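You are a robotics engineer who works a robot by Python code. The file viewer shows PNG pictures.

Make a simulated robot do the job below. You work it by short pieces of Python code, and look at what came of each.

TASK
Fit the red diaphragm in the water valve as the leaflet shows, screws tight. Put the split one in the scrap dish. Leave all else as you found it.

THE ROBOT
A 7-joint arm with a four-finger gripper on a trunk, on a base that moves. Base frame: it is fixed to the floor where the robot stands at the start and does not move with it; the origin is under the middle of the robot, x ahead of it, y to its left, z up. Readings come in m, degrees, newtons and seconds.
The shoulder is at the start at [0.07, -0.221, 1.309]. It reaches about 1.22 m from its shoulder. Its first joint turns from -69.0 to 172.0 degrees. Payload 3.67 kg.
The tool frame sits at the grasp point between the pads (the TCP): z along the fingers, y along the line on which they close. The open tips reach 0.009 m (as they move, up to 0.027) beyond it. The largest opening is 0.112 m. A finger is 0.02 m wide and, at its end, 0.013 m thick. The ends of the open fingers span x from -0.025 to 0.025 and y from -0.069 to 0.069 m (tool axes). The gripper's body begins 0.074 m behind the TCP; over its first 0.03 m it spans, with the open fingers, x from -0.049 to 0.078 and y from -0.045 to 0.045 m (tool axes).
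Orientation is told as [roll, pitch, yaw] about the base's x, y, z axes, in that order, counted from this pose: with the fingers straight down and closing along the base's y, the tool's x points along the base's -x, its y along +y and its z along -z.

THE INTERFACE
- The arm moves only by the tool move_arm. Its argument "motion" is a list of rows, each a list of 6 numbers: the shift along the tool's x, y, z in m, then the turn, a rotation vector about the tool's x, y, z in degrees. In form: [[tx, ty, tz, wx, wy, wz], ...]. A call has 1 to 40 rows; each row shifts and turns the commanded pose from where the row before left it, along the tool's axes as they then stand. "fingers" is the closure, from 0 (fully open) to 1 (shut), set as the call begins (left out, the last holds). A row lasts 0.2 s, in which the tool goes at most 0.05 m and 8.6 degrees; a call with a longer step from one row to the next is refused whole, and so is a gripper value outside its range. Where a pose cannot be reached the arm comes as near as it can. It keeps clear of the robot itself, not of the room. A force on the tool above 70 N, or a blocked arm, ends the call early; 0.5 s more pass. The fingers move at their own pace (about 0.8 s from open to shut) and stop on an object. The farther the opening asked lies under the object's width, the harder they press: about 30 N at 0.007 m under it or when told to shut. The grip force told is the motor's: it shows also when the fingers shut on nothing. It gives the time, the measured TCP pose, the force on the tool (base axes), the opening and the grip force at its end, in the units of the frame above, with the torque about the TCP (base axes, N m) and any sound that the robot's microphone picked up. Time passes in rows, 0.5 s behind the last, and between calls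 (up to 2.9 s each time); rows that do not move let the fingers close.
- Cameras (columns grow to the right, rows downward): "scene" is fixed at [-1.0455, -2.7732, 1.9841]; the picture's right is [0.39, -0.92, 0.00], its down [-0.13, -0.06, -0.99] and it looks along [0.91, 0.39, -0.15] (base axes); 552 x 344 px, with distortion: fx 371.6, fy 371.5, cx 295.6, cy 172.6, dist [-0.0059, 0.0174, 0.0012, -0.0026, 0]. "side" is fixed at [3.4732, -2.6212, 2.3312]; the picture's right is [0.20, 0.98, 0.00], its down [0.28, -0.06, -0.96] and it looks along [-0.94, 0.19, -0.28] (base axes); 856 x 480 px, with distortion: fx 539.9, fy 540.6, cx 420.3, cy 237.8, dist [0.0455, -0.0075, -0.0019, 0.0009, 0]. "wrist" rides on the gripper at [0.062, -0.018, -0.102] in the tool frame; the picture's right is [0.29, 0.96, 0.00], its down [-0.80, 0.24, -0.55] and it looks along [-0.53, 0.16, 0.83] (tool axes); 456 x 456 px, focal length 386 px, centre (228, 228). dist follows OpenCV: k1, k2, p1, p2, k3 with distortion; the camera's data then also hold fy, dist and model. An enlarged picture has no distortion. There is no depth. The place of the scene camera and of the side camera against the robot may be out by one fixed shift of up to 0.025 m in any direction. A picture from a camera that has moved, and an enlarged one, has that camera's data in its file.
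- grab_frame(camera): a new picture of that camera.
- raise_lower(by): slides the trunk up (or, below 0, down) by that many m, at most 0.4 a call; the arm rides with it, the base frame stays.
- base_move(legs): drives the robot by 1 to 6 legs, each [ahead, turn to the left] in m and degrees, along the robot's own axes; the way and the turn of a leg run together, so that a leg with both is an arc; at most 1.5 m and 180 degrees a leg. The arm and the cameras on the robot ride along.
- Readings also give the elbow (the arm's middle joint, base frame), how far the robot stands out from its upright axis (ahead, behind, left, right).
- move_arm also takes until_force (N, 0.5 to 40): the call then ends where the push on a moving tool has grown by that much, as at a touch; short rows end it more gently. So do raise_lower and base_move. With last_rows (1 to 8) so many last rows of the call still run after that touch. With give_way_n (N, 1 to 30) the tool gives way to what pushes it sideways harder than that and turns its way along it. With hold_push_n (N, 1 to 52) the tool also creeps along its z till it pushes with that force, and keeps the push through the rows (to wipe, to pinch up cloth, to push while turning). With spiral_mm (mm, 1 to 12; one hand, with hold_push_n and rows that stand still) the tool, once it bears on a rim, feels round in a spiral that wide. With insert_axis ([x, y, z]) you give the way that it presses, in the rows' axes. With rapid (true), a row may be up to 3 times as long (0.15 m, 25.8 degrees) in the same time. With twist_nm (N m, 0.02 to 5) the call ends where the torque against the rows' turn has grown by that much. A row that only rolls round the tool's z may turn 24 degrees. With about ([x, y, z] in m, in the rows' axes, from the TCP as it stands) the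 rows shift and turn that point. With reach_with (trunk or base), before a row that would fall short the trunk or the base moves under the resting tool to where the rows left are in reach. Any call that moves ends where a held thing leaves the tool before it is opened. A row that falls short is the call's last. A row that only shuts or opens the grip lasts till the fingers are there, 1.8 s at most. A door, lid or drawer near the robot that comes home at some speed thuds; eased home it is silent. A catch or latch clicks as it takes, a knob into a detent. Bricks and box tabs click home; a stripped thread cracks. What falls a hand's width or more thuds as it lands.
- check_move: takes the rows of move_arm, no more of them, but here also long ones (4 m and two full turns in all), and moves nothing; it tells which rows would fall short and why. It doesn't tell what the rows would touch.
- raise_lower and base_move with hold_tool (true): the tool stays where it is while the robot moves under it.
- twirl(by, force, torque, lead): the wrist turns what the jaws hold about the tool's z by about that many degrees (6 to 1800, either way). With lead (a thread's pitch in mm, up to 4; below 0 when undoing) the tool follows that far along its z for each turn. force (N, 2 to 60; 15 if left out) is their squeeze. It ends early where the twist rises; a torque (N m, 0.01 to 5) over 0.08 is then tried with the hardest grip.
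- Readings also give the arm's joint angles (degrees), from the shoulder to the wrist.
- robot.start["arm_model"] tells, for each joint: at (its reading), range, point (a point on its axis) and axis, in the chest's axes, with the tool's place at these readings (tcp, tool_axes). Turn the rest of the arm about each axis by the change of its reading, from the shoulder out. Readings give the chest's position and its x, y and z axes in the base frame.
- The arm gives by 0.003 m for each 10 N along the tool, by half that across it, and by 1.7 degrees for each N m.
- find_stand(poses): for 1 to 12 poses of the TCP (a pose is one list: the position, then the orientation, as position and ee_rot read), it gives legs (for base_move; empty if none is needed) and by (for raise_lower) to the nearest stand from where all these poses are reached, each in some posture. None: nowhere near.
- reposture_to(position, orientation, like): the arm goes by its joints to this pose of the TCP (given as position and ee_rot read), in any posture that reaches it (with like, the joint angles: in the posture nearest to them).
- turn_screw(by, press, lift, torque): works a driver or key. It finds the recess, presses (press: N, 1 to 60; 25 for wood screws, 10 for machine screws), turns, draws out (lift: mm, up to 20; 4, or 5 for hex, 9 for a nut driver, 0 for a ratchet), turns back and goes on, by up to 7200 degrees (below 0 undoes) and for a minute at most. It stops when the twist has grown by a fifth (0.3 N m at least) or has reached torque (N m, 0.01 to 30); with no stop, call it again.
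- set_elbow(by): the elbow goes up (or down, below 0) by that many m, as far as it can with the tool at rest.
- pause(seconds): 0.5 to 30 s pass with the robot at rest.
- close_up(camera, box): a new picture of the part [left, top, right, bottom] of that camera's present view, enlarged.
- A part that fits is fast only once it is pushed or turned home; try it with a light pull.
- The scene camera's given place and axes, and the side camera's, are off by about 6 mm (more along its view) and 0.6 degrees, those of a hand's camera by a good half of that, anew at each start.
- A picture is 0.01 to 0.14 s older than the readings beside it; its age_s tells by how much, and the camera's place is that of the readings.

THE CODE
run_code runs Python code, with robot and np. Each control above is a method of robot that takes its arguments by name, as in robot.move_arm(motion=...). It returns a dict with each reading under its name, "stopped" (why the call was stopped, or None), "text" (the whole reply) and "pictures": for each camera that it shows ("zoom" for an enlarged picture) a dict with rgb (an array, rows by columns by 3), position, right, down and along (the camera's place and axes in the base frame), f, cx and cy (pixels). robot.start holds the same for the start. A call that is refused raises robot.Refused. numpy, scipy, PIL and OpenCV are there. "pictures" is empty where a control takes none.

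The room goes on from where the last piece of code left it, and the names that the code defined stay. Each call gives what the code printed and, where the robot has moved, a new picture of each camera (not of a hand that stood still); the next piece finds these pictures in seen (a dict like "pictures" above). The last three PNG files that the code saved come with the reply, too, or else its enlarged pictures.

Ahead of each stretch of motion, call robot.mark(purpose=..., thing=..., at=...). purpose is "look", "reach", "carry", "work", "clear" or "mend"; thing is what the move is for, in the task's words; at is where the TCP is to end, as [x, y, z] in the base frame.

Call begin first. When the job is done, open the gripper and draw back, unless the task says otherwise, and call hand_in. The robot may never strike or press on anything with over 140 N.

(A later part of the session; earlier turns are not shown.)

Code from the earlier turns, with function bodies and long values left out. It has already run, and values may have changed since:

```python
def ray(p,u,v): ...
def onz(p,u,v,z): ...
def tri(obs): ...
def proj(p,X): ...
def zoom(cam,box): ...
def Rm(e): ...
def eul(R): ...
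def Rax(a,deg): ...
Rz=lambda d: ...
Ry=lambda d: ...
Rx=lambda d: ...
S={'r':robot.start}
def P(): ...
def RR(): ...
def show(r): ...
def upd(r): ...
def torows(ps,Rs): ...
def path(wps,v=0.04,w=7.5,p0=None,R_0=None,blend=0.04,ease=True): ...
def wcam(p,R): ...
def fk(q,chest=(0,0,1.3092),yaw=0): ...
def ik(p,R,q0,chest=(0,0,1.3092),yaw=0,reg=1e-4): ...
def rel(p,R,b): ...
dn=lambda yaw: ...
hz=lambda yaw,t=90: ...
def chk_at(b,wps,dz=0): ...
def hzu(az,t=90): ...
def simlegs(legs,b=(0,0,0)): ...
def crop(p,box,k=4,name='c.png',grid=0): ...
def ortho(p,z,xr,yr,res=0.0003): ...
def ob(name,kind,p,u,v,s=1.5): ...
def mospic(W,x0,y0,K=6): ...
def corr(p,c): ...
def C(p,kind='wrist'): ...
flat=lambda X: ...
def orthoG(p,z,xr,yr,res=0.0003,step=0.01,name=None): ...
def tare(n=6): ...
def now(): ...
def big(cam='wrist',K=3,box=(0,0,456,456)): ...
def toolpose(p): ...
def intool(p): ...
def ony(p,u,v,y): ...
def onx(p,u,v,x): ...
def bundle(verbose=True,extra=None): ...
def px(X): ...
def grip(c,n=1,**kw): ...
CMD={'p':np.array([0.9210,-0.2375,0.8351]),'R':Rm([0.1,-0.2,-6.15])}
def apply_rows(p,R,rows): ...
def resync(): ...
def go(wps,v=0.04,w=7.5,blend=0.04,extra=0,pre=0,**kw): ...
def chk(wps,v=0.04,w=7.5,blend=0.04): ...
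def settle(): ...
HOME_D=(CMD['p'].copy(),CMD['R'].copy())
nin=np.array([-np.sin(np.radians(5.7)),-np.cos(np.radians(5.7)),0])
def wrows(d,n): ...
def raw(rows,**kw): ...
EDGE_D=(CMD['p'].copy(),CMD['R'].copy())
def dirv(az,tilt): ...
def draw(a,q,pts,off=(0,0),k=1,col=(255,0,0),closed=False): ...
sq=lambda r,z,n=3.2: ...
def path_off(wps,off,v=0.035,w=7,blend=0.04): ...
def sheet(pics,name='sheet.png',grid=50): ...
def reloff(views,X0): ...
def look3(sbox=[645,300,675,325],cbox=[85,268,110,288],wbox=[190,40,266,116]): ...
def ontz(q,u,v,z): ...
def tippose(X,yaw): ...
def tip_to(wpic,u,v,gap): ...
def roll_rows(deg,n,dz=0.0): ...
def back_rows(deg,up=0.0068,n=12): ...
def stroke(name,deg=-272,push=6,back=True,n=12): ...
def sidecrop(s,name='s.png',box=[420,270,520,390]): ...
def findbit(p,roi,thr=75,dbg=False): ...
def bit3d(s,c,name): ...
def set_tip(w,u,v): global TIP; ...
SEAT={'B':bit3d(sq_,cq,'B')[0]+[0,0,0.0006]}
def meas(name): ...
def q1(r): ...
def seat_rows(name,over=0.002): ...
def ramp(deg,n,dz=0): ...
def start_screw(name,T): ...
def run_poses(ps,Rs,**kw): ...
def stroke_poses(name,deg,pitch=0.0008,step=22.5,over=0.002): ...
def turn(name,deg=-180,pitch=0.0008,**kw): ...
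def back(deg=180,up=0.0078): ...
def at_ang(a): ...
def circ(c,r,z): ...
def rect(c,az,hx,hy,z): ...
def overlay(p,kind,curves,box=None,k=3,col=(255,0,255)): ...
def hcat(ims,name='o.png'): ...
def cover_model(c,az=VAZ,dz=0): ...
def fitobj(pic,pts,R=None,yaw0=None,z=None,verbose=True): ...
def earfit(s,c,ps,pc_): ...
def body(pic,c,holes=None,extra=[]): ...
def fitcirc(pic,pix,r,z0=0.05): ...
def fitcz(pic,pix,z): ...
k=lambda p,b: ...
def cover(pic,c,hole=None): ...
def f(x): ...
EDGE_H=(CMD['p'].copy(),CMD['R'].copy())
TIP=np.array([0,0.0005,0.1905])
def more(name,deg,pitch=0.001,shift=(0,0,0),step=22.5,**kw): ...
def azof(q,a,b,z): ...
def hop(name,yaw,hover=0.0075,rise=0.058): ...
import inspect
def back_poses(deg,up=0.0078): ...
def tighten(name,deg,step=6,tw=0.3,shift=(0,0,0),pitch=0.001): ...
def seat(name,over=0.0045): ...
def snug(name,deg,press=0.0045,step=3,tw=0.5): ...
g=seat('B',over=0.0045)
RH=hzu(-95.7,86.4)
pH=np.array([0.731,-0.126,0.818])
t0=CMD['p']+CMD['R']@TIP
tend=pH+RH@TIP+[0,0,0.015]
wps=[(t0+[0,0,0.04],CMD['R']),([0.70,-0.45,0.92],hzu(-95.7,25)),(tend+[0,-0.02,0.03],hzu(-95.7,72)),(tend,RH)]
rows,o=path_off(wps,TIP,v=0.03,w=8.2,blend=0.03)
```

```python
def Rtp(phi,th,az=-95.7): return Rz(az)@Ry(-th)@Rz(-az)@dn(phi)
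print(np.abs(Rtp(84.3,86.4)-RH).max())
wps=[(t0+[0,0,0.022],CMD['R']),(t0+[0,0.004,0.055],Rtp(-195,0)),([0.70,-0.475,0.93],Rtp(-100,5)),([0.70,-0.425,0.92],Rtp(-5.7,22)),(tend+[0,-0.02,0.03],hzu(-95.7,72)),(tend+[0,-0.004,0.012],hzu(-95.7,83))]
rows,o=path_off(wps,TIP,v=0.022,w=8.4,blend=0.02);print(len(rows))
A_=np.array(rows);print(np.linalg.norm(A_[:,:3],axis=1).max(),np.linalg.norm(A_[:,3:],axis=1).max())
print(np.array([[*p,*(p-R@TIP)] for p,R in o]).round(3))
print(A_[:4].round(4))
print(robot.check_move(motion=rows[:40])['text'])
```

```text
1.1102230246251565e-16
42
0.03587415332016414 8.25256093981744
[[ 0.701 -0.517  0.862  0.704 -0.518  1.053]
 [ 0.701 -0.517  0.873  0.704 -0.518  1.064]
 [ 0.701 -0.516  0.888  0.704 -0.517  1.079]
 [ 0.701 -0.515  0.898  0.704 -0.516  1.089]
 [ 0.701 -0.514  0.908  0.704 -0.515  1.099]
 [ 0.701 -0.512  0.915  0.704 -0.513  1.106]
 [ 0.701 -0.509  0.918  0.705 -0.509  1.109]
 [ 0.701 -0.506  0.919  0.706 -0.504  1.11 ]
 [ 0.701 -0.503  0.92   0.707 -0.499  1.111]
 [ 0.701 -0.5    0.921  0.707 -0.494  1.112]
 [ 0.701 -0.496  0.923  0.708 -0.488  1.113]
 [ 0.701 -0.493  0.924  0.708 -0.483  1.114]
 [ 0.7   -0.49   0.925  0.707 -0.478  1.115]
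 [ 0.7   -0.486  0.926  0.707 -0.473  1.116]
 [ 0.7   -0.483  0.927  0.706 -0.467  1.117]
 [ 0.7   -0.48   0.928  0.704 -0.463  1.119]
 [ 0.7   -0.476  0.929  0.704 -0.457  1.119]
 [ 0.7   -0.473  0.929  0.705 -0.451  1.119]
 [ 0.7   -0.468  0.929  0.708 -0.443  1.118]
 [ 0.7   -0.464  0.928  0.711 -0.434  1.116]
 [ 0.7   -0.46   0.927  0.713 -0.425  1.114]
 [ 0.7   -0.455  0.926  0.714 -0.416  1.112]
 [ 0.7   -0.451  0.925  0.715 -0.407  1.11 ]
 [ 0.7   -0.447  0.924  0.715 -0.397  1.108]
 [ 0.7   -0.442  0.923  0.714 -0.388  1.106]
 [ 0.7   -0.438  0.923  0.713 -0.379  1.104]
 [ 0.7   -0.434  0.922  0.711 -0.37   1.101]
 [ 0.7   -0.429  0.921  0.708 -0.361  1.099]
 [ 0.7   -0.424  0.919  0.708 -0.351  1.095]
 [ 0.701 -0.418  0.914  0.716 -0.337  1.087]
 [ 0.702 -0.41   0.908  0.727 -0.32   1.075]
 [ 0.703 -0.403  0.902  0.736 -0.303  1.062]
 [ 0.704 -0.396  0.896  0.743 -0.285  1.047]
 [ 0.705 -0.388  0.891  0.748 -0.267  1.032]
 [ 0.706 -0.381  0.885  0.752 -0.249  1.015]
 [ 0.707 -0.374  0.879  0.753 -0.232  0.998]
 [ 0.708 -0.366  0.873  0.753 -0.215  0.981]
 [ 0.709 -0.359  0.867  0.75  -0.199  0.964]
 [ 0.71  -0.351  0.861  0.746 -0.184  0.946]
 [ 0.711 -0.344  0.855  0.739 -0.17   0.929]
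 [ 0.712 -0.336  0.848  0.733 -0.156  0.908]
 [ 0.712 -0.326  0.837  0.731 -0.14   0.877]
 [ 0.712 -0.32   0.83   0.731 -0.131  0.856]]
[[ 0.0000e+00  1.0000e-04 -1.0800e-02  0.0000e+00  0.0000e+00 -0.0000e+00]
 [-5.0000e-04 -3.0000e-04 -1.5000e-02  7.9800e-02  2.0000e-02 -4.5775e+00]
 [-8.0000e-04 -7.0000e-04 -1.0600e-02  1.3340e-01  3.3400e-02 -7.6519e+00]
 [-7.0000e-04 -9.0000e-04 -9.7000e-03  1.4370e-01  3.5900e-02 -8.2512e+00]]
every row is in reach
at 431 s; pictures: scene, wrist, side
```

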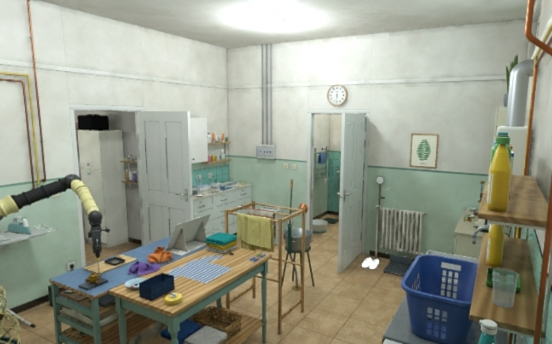

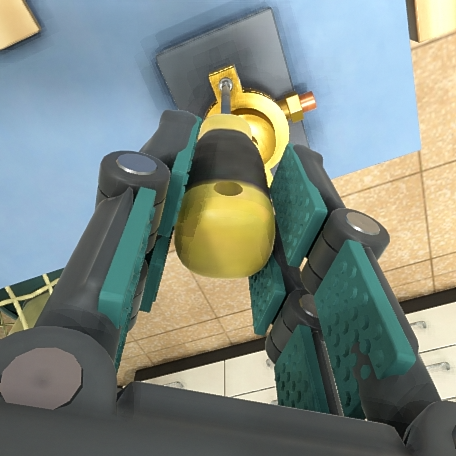

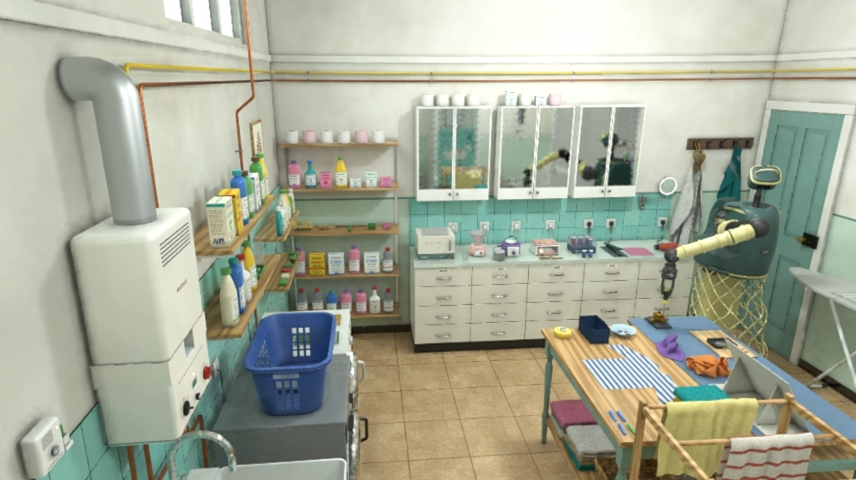

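```python
robot.mark(purpose='carry',thing='screwdriver',at=[0.731,-0.126,0.818])
rows,o=path_off(wps[:-1]+[(tend+[0,-0.012,0.022],hzu(-95.7,76))],TIP,v=0.024,w=8.55,blend=0.02);print(len(rows))
if len(rows)>40:
    rows,o=path_off(wps[:-1],TIP,v=0.024,w=8.55,blend=0.02);print(len(rows))
A_=np.array(rows);print(np.linalg.norm(A_[:,:3],axis=1).max(),np.linalg.norm(A_[:,3:],axis=1).max());print(A_[:2].round(4))
c=robot.check_move(motion=rows)['text'];print(c)
if 'every row' in c and len(rows)<=40:
    r=raw(rows)
    rows2,o2=path_off([(tend,RH)],TIP,v=0.02,w=6);print(len(rows2),robot.check_move(motion=rows2+[[-0.02,0,0,0,0,0]])['text'])
    sheet([zoom('side',[680,280,780,345]),zoom('scene',[40,230,130,300])])
```

```text
40
0.026005523434666347 8.482641209878917
[[-0.0000e+00  1.0000e-04 -1.1800e-02  1.2000e-03  3.0000e-04 -7.1700e-02]
 [-5.0000e-04 -4.0000e-04 -1.5500e-02  8.9100e-02  2.2300e-02 -5.1127e+00]]
every row is in reach
t 441.7 pos [0.7308, -0.1456, 0.8852] rot [-0.7, 76.0, 83.5] F [-0.4, -0.4, -1.2] T [0.07, -0.01, 0.0] open 0.0317 grip 29.9 q [102.0, -18.4, -10.8, 126.6, -83.2, -56.4, 22.9] stopped None
   meas-cmd mm [ 0.4 -1.8 -3.9]
2 every row is in reach
at 442 s; pictures: scene, wrist, side, sheet.png
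```

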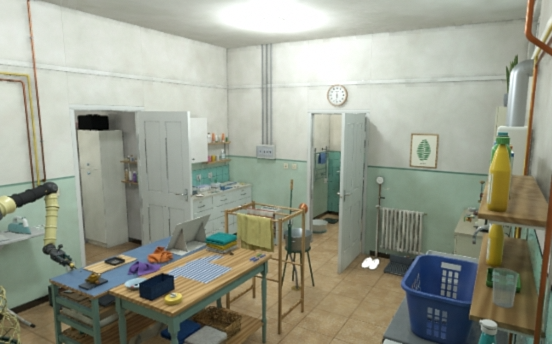

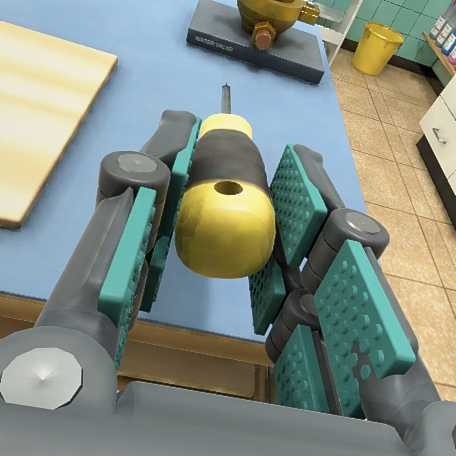

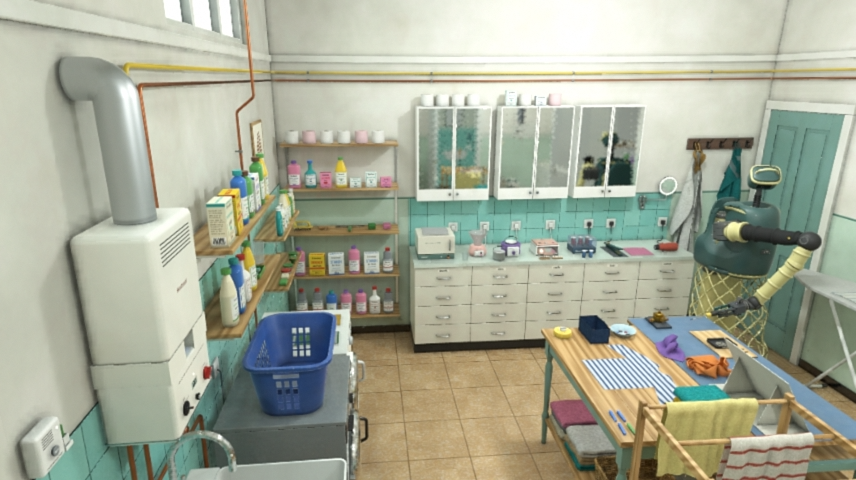

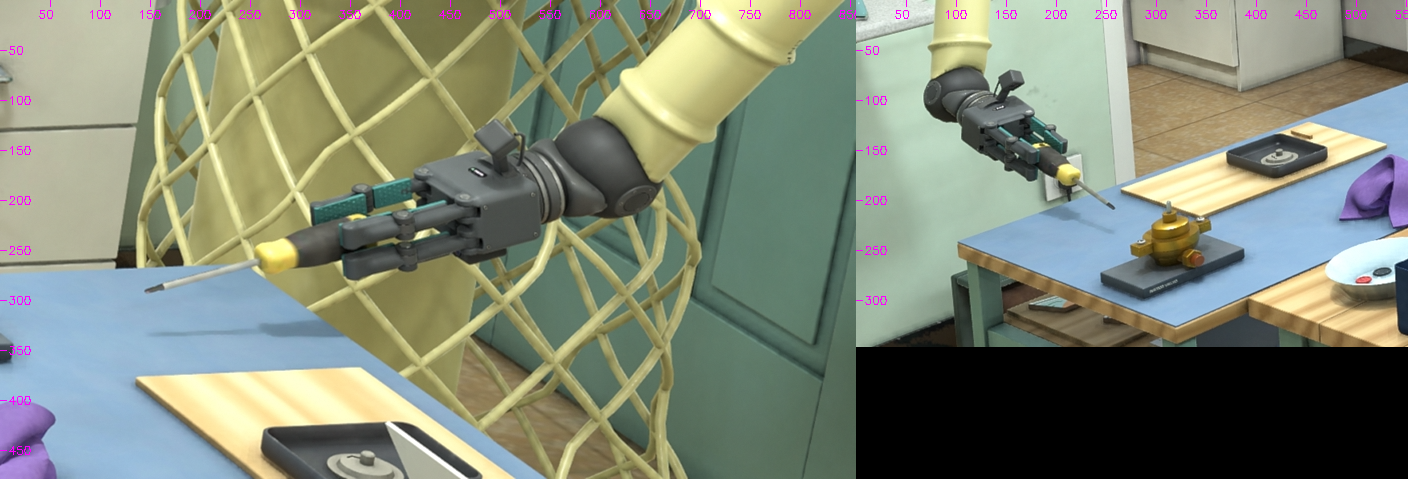

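```python
rows2,o2=path_off([(tend+[0,0.0012,0.0],RH)],TIP,v=0.012,w=4);print(len(rows2))
r=raw(rows2)
r=raw(wrows([0,0,-0.024],8),until_force=2.5)
sheet([zoom('side',[690,300,770,345]),zoom('scene',[45,245,105,290])])
```

```text
4
t 443.0 pos [0.73, -0.1272, 0.8305] rot [1.2, 86.2, 85.7] F [0.1, 0.8, -1.3] T [0.07, 0.0, 0.05] open 0.0317 grip 29.9 q [92.6, -11.1, -4.3, 116.4, -80.2, -76.5, 22.5] stopped None
   meas-cmd mm [-1.  -2.4 -2.5]
t 444.8 pos [0.7307, -0.1279, 0.8176] rot [1.3, 86.3, 85.6] F [0.6, -0.5, -0.6] T [0.01, -0.01, 0.01] open 0.0317 grip 29.9 q [91.1, -11.2, -4.7, 115.0, -80.0, -76.2, 22.5] stopped stopped in row 6: the force on the tool changed by as much as was asked; the commanded pose now lies on the row's line, as far along as the tool got
t: 444.8
position: [0.7307, -0.1279, 0.8176]
ee_rot: [1.3, 86.3, 85.6]
ft_force: [0.6, -0.5, -0.6]
torque: [0.01, -0.01, 0.01]
opening: 0.0317
gripper_force: 29.9
joint angles: [91.1, -11.2, -4.7, 115.0, -80.0, -76.2, 22.5]
elbow: [0.9058, 0.1577, 1.2811]
joints allow a turn about the tool's z of: [150.0, -190.0]
trunk travel left (down, up): [-0.759, 0.081]
robot x, y, heading: [0.3344, 0.2991, -1.9]
stands out: [0.667, 0.28, 0.3, 0.444]
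chest position: [0.3297, 0.3018, 1.3116]
chest axes: [[0.9993, -0.0384, -0.0002], [0.0384, 0.9993, 0.0001], [0.0002, -0.0001, 1.0]]
stopped in row 6: the force on the tool changed by as much as was asked; the commanded pose now lies on the row's line, as far along as the tool got
at 445 s; pictures: scene, wrist, side, sheet.png
```

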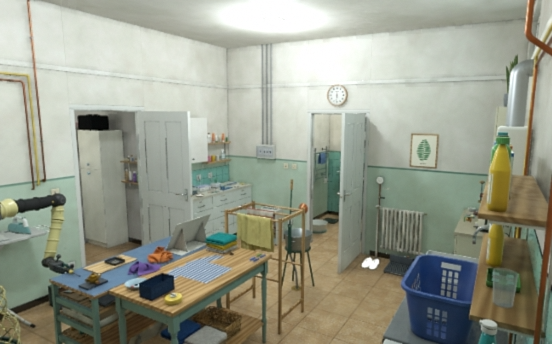

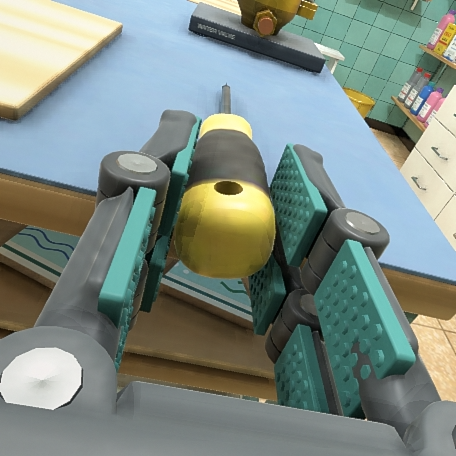

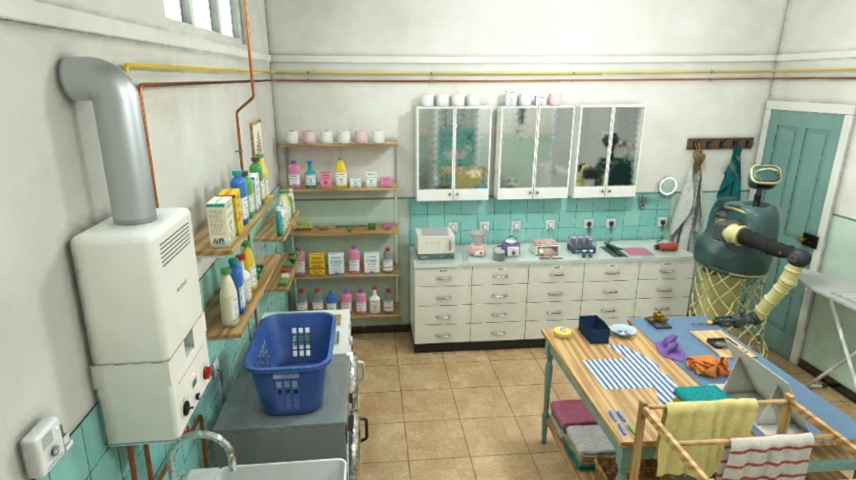

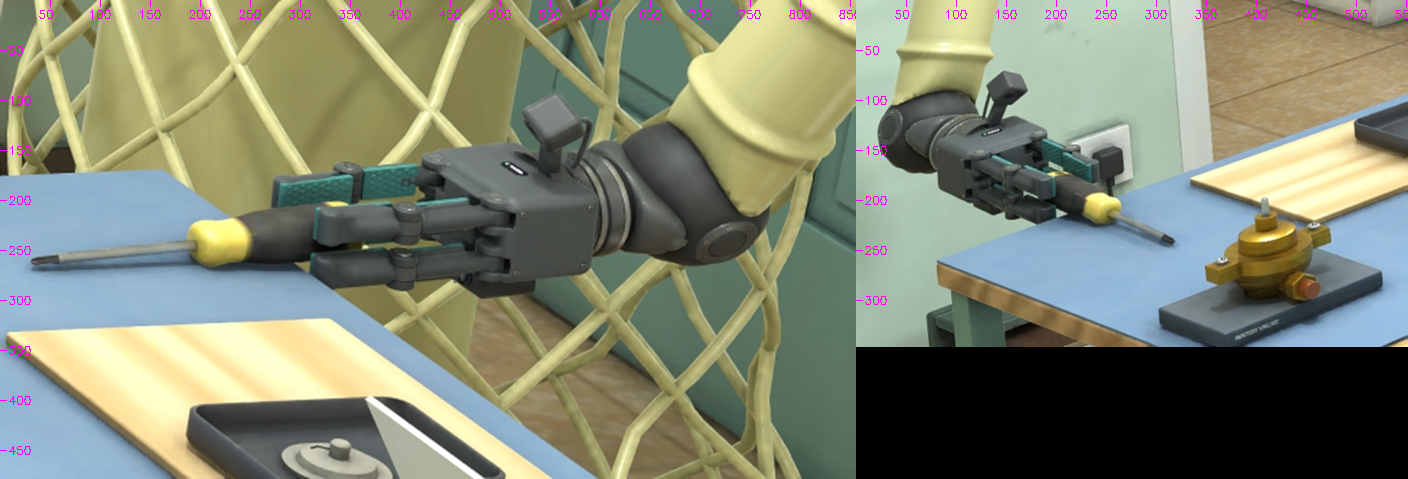

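```python
robot.mark(purpose='clear',thing='screwdriver',at=[0.731,-0.128,0.818])
r=grip(0.46)
w=robot.grab_frame(camera='wrist')['pictures']['wrist']
s=zoom('side',[690,300,770,345]);c=zoom('scene',[45,245,105,290]);sheet([s,c]);S['edge']=(w,s,c)
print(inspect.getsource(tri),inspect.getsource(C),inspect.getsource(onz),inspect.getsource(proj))
```

```text
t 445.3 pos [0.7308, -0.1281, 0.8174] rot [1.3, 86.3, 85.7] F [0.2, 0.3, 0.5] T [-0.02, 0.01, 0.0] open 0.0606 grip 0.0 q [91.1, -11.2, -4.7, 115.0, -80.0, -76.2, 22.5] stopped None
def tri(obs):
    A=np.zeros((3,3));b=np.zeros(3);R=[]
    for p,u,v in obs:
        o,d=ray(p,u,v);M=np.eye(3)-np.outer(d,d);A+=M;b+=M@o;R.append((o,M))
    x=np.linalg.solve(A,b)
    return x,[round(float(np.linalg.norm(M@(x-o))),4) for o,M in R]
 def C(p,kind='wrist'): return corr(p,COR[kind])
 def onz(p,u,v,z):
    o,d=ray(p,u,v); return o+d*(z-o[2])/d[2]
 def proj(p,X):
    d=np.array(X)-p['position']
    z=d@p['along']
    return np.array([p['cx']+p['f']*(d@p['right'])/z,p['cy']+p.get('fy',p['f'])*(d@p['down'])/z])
at 445 s; pictures: scene, wrist, side, sheet.png
```

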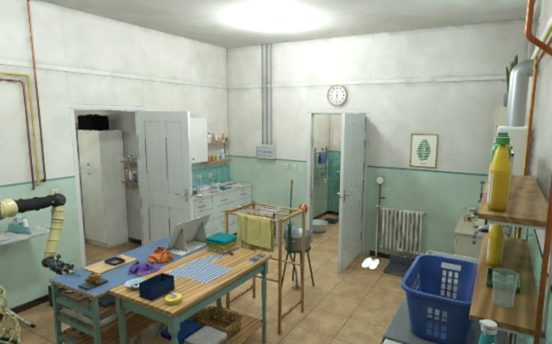

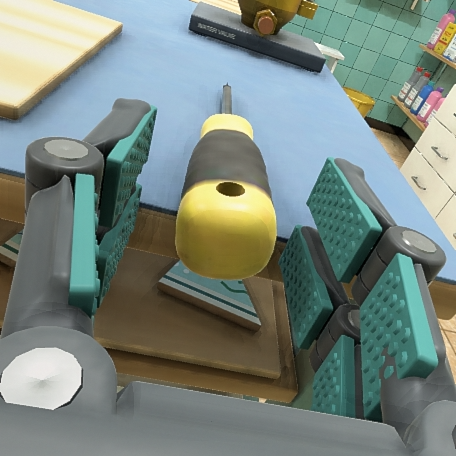

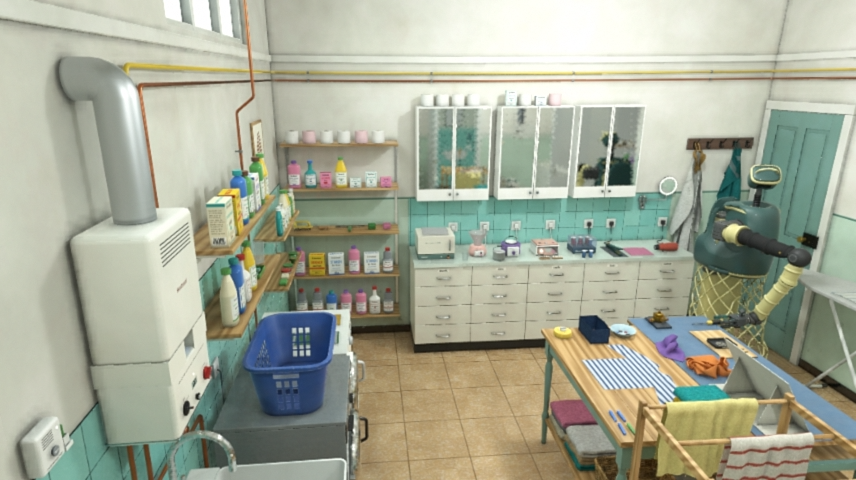

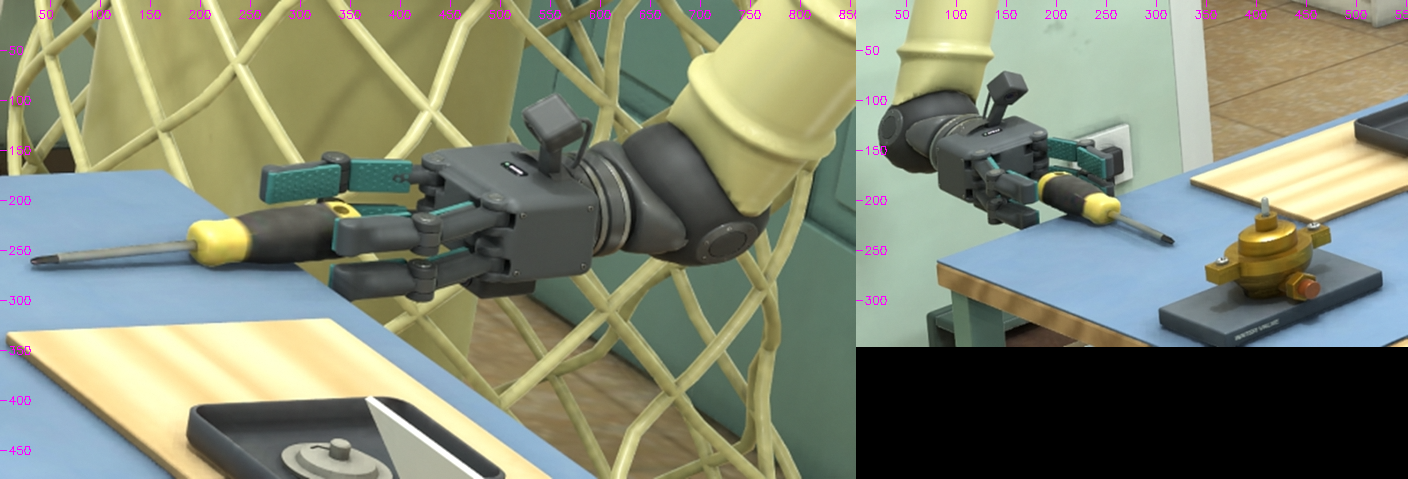

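```python
w,s,c=S['edge']
tip,e1=tri([(C(s,'side'),32,262),(C(c,'scene'),318,242)]);col,e2=tri([(C(s,'side'),196,245),(C(c,'scene'),254,213)])
print(tip.round(4),e1,col.round(4),e2)
d=tip-col;az=np.degrees(np.arctan2(d[1],d[0]));print(az,np.linalg.norm(d))
print('from hand',(P()+RR()@TIP).round(4), np.degrees(np.arctan2(RR()[1,2],RR()[0,2])))
print('wrist tip',onz(C(w),226,84,0.802).round(4))
print([k_ for k_ in S.keys()])
print('tip ahead of first edge grip',EDGE_D[1].T@(tip-EDGE_D[0]))
print('tip ahead of home grip',HOME_D[1].T@(np.array([0.822,-0.227,0.81])-HOME_D[0]))
```

```text
[ 0.7116 -0.3168  0.8046] [0.0004, 0.0004] [ 0.7216 -0.2142  0.8112] [0.0005, 0.0005]
-95.5730994406696 0.10334212403629699
from hand [ 0.7124 -0.3176  0.8022] -95.60271442134398
wrist tip [ 0.7103 -0.3256  0.802 ]
['r', 'pic', 's', 'c', 'edge']
tip ahead of first edge grip [ 0.10271558 -0.00091912  0.02220321]
tip ahead of home grip [ 0.09964213 -0.00020967  0.02475201]
at 445 s; pictures: none, as the robot has not moved
```

```python
resync()
G=np.array([0.7215,-0.2150,0.8275]);RG=dn(84.4)
robot.mark(purpose='reach',thing='screwdriver',at=G.tolist())
p=CMD['p']
wps=[(p+[0.001,0.008,0.03],hzu(-95.6,78)),([0.727,-0.16,0.885],hzu(-95.6,42)),(G+[0,0,0.052],hzu(-95.6,5)),(G+[0,0,0.036],RG)]
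rows,o=path(wps,0.03,8,CMD['p'],CMD['R'],0.02);print(np.array([[*a,*(a+R@[-0.025,0,0.025])] for a,R in o]).round(3))
c=robot.check_move(motion=rows)['text'];print(c)
if 'every row' in c:
    r=raw(rows,fingers=0.55)
    w=settle()
    sheet([zoom('side',[690,290,770,345]),zoom('scene',[45,235,105,290])])
```

```text
[[ 0.731 -0.128  0.817  0.728 -0.151  0.791]
 [ 0.731 -0.124  0.832  0.729 -0.146  0.803]
 [ 0.731 -0.124  0.85   0.73  -0.142  0.82 ]
 [ 0.73  -0.133  0.859  0.729 -0.146  0.826]
 [ 0.729 -0.141  0.867  0.728 -0.15   0.833]
 [ 0.728 -0.15   0.876  0.728 -0.154  0.84 ]
 [ 0.727 -0.159  0.883  0.727 -0.158  0.847]
 [ 0.726 -0.17   0.884  0.727 -0.164  0.849]
 [ 0.725 -0.182  0.883  0.726 -0.171  0.849]
 [ 0.724 -0.193  0.882  0.725 -0.178  0.85 ]
 [ 0.723 -0.205  0.881  0.724 -0.186  0.851]
 [ 0.722 -0.214  0.874  0.724 -0.191  0.848]
 [ 0.722 -0.215  0.864  0.724 -0.19   0.838]]
every row is in reach
t 448.3 pos [0.7213, -0.2121, 0.8637] rot [0.0, 0.3, 84.5] F [-0.1, 0.4, 0.6] T [0.0, 0.02, -0.03] open 0.0504 grip 0.2 q [132.7, 36.1, -22.5, 129.6, -140.5, -8.3, 12.6] stopped None
   meas-cmd mm [-0.2  2.9  0.2]
   cam-cmd mm [ 0.1  4.1 -0. ] deg [-0.28 -0.02  0.05]
at 448 s; pictures: scene, wrist, side, sheet.png
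```

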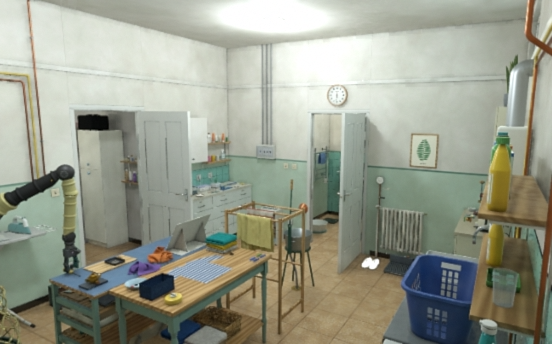

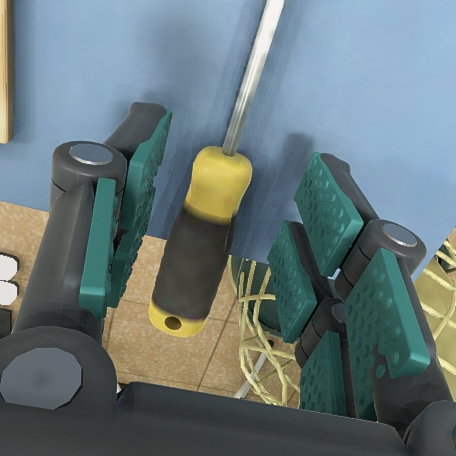

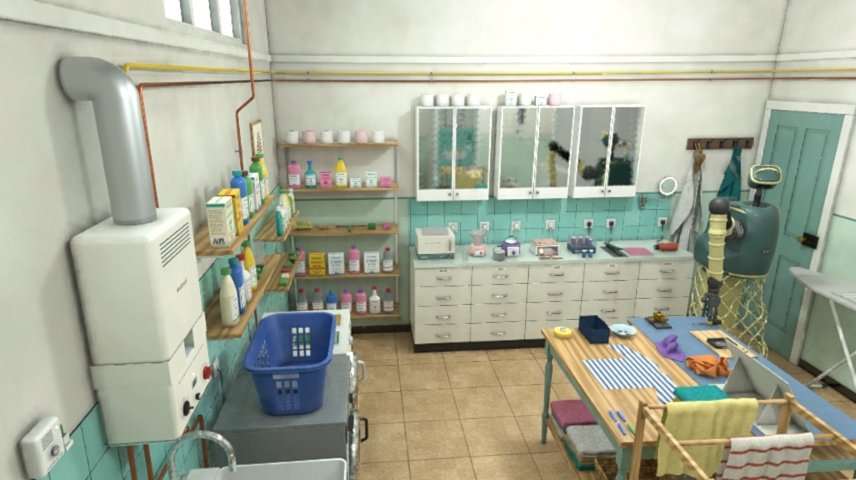

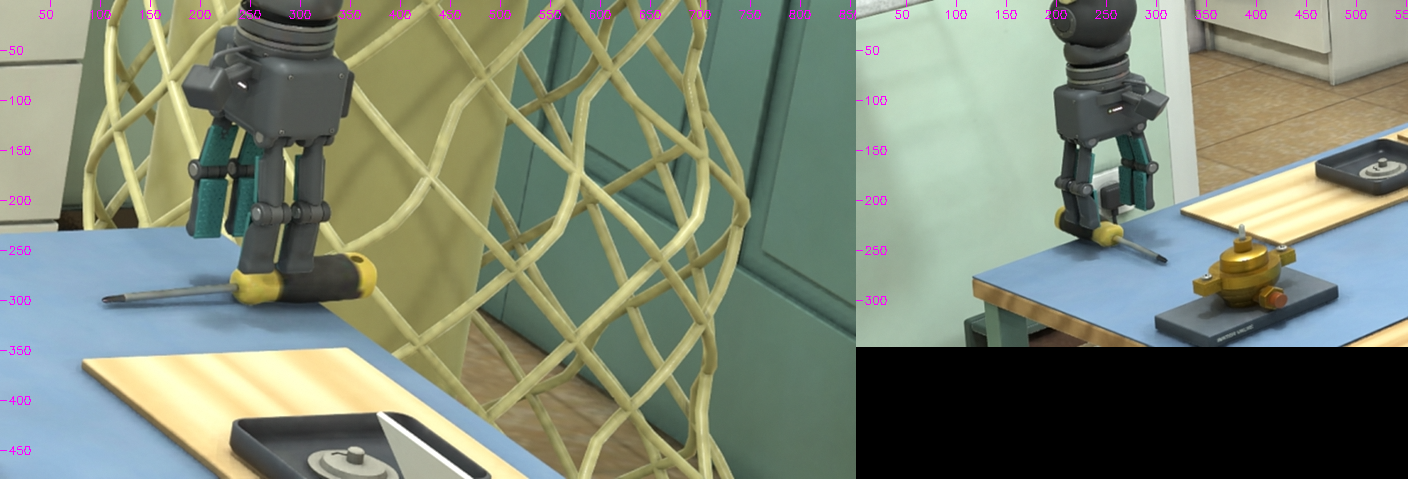

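```python
q=onz(C(w),229,154,0.8115);print(q.round(4))
G2=G+[0,-0.0028,0]
r=go([(G2,RG)],v=0.015)
r=grip(1.0,1)
sheet([zoom('side',[690,290,770,345]),zoom('scene',[45,235,105,290])])
```

```text
[ 0.7208 -0.2153  0.8115]
t 449.7 pos [0.7215, -0.2158, 0.8289] rot [-0.1, 0.0, 84.4] F [0.5, 0.4, -0.6] T [0.02, 0.02, 0.0] open 0.0504 grip 0.0 q [129.1, 41.2, -19.1, 127.1, -137.9, -11.6, 7.7] stopped None
   meas-cmd mm [0.  2.  1.4] deg [-0.01 -0.1   0.  ]
t 451.1 pos [0.7219, -0.2154, 0.8288] rot [-0.1, -0.1, 84.4] F [0.0, 0.6, 0.0] T [0.01, 0.01, 0.01] open 0.027 grip 28.9 q [129.0, 41.1, -19.1, 127.1, -137.8, -11.5, 7.7] stopped None
at 451 s; pictures: scene, wrist, side, sheet.png
```

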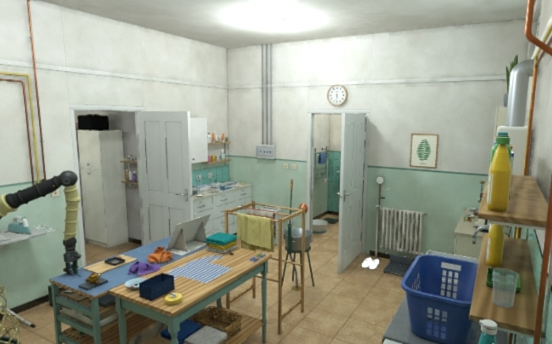

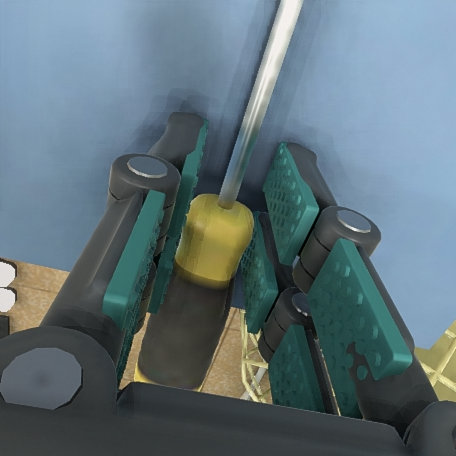

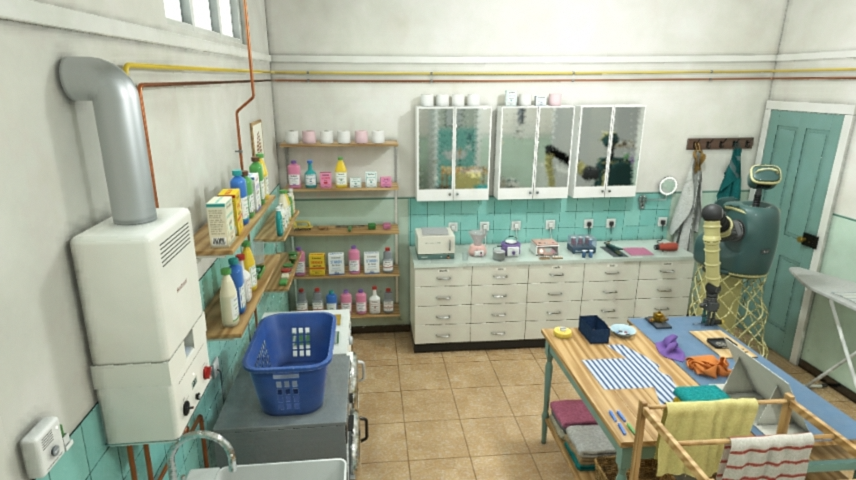

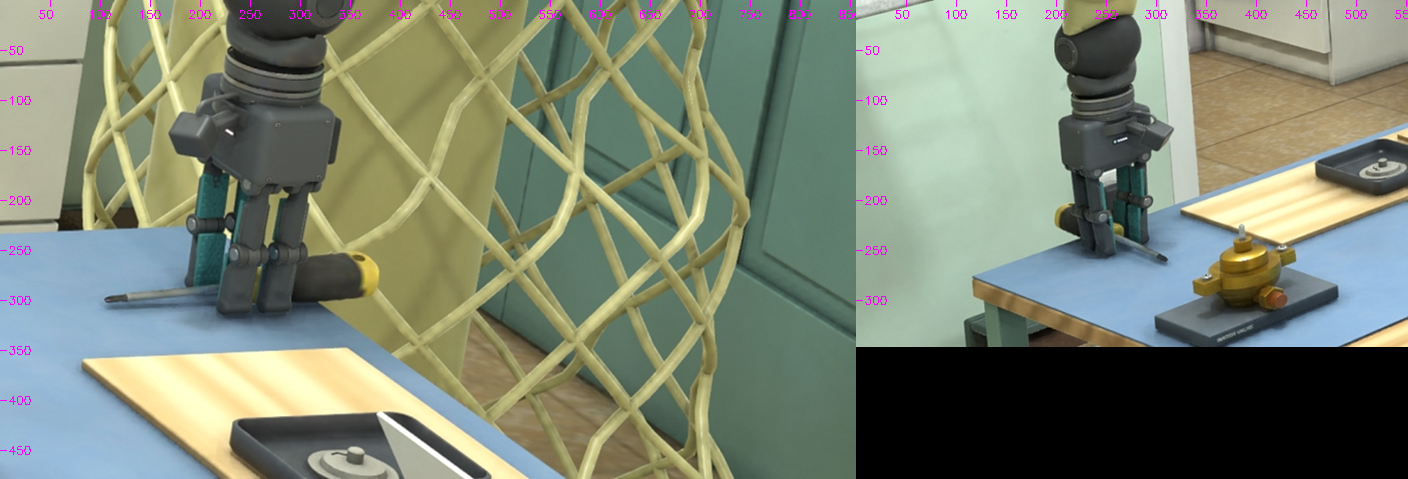

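```python
H=HOME_D[0].copy();RHm=dn(-6.15)
robot.mark(purpose='carry',thing='screwdriver',at=H.tolist())
p=CMD['p']
wps=[(p+[0.004,0,0.04],dn(82)),([0.83,-0.224,0.885],dn(35)),(H+[-0.004,0.001,0.045],dn(-4)),(H+[0,0,0.026],RHm)]
rows,o=path(wps,0.03,8,CMD['p'],CMD['R'],0.025)
c=robot.check_move(motion=rows)['text'];print(len(rows),c)
if 'every row' in c:
    r=raw(rows)
    w=settle()
    sheet([zoom('side',[685,305,775,365]),zoom('scene',[70,235,130,280])])
```

```text
14 every row is in reach
t 454.4 pos [0.9206, -0.2343, 0.8621] rot [0.1, -0.1, -5.9] F [0.1, 0.7, -0.4] T [0.01, -0.01, -0.01] open 0.027 grip 29.4 q [113.0, 0.9, -34.1, 107.0, -106.1, 32.2, 97.1] stopped None
   meas-cmd mm [-0.4  3.2  1. ]
   cam-cmd mm [ 0.7  3.6 -0. ] deg [-0.04 -0.08  0.26]
at 454 s; pictures: scene, wrist, side, sheet.png
```

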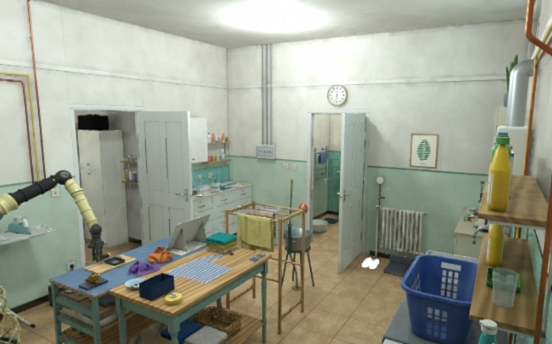

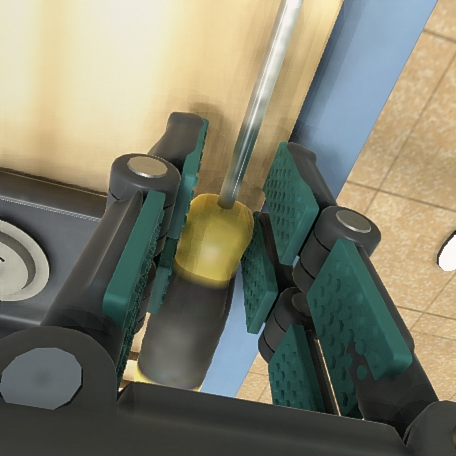

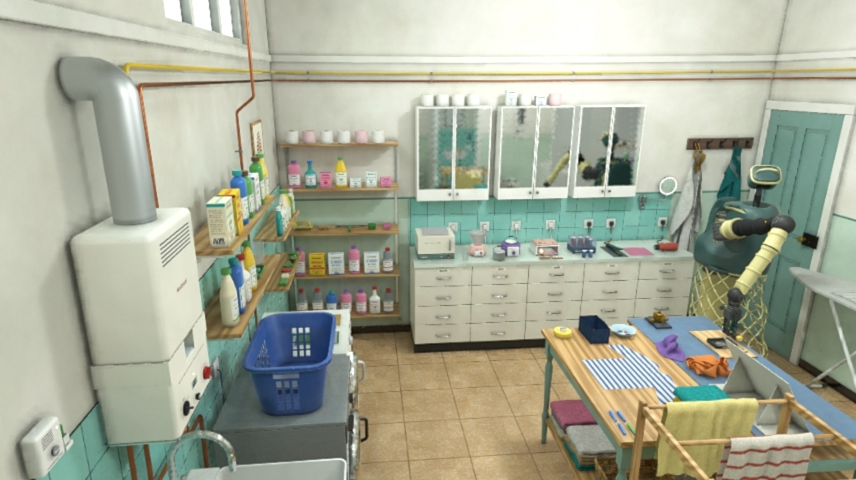

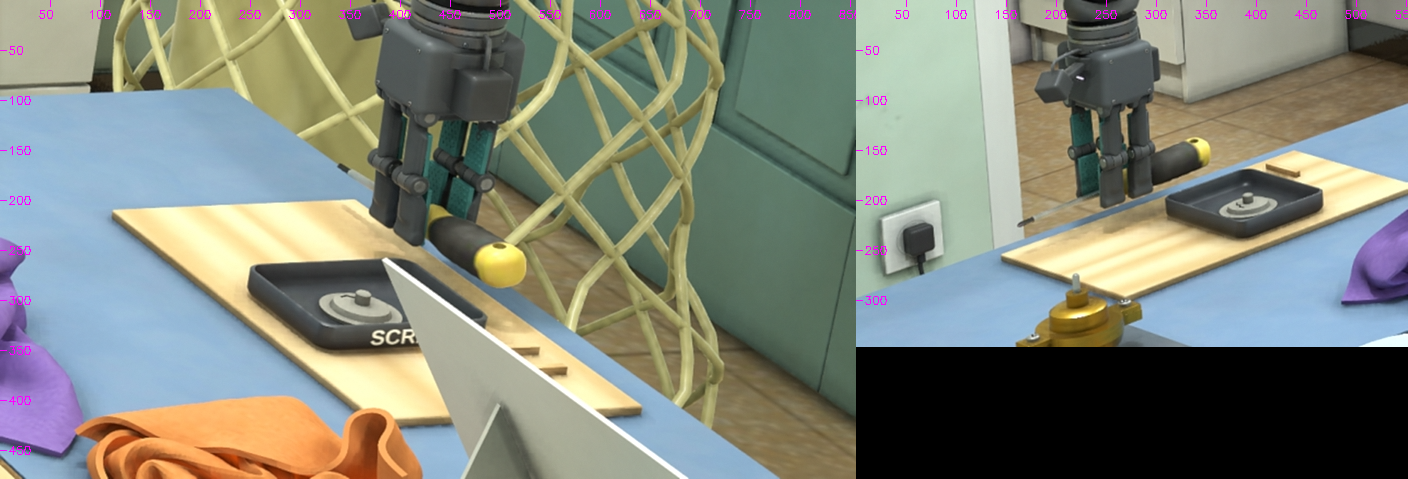

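```python
print('board edge',onz(C(w),343,2,0.807).round(3),onz(C(w),292,138,0.807).round(3))
r=raw(wrows([0,-0.0025,-0.016],2))
r=raw(wrows([0,0,-0.015],6),until_force=2.5)
sheet([zoom('side',[685,305,775,365]),zoom('scene',[70,235,130,280])])
```

```text
board edge [ 0.854 -0.204  0.807] [ 0.906 -0.208  0.807]
t 455.4 pos [0.9206, -0.2369, 0.8472] rot [0.0, -0.1, -6.4] F [-0.2, 0.8, -0.7] T [0.03, -0.05, 0.0] open 0.027 grip 29.9 q [111.4, 1.7, -33.6, 105.8, -105.1, 31.7, 96.7] stopped None
   meas-cmd mm [-0.4  3.1  2.1]
t 457.1 pos [0.9224, -0.2368, 0.8352] rot [-0.1, -0.1, -6.4] F [0.2, -0.1, -0.4] T [0.02, -0.02, -0.01] open 0.027 grip 30.1 q [110.5, 2.0, -33.2, 105.3, -104.3, 31.3, 96.2] stopped stopped in row 6: the force on the tool changed by as much as was asked; the commanded pose now lies on the row's line, as far along as the tool got
t: 457.1
position: [0.9224, -0.2368, 0.8352]
ee_rot: [-0.1, -0.1, -6.4]
ft_force: [0.2, -0.1, -0.4]
torque: [0.02, -0.02, -0.01]
opening: 0.027
gripper_force: 30.1
joint angles: [110.5, 2.0, -33.2, 105.3, -104.3, 31.3, 96.2]
elbow: [0.8871, 0.019, 1.4628]
joints allow a turn about the tool's z of: [80.0, -310.0]
trunk travel left (down, up): [-0.758, 0.082]
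robot x, y, heading: [0.3344, 0.2991, -1.9]
stands out: [0.674, 0.28, 0.3, 0.572]
chest position: [0.3303, 0.3012, 1.3083]
chest axes: [[0.9993, -0.0384, -0.0002], [0.0384, 0.9993, 0.0004], [0.0001, -0.0004, 1.0]]
stopped in row 6: the force on the tool changed by as much as was asked; the commanded pose now lies on the row's line, as far along as the tool got
at 457 s; pictures: scene, wrist, side, sheet.png
```

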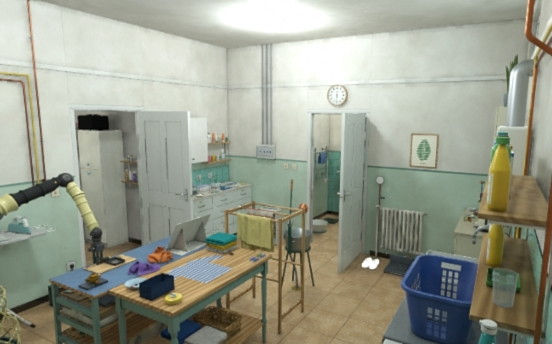

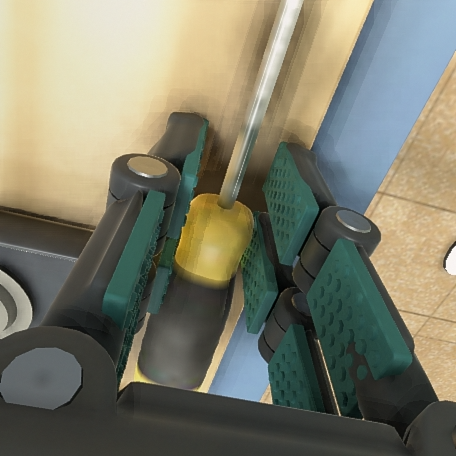

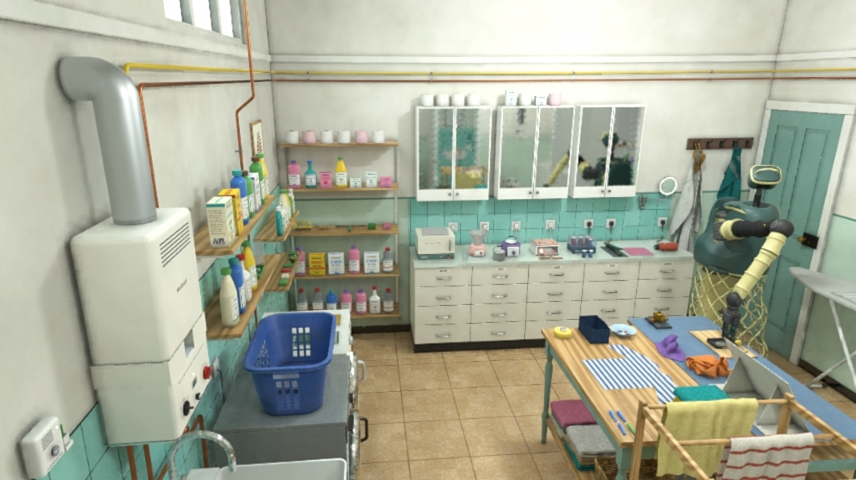

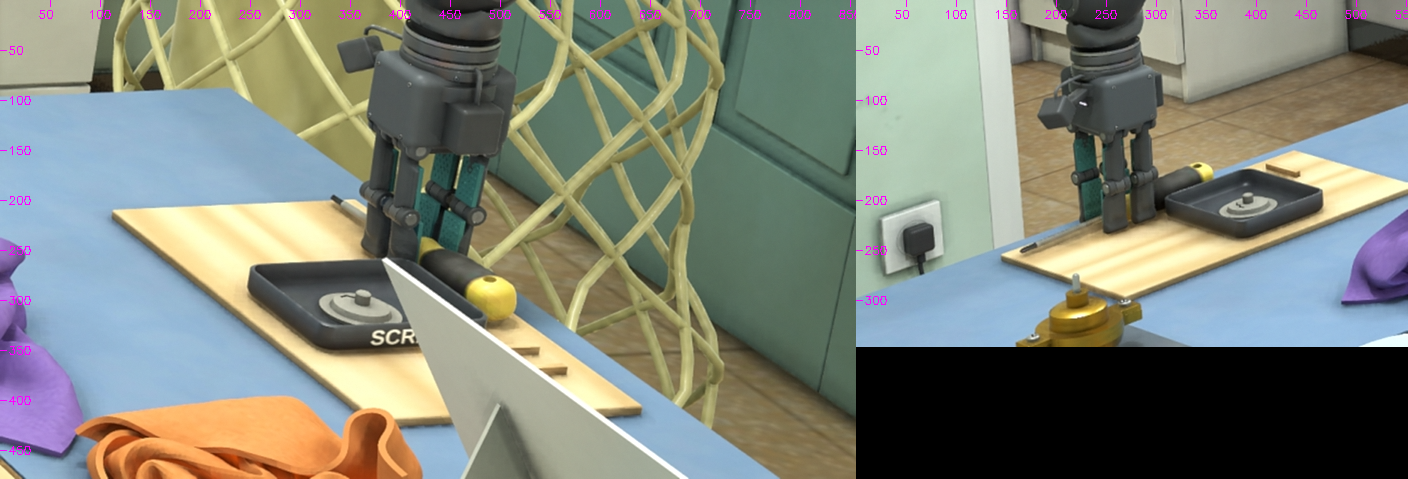

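```python
E=np.array([0.84,-0.19,1.03])
robot.mark(purpose='clear',thing='screwdriver',at=E.tolist())
resync()
r=grip(0.6)
p=CMD['p']
r=go([(p+[0,0,0.06],CMD['R'])],v=0.025)
r=go([(p+[-0.01,0.006,0.11],CMD['R']),(E,CMD['R'])],v=0.04,fingers=0.0)
sheet([zoom('side',[685,305,775,365]),zoom('scene',[70,245,130,290])])
```

```text
t 457.7 pos [0.9226, -0.2372, 0.8349] rot [0.0, -0.1, -6.4] F [-0.2, -0.2, -0.9] T [-0.01, -0.03, -0.01] open 0.0444 grip 0.0 q [110.4, 2.0, -33.2, 105.2, -104.3, 31.3, 96.2] stopped None
t 459.0 pos [0.9206, -0.2359, 0.8964] rot [0.0, -0.1, -6.4] F [-0.4, 0.0, -0.3] T [0.01, 0.04, -0.01] open 0.0444 grip 0.1 q [115.2, -0.7, -36.4, 108.5, -107.5, 34.7, 98.5] stopped None
   meas-cmd mm [-1.8  0.9  1.2] deg [ 0.1  -0.01  0.  ]
t 460.6 pos [0.8382, -0.1905, 1.0316] rot [0.1, -0.2, -6.5] F [0.2, 0.8, -0.3] T [0.0, 0.03, 0.0] open 0.1118 grip 0.0 q [130.4, -8.4, -40.9, 125.7, -110.8, 37.7, 95.6] stopped None
   meas-cmd mm [-1.8 -0.5  1.6] deg [ 0.19 -0.12 -0.1 ]
at 461 s; pictures: scene, wrist, side, sheet.png
```

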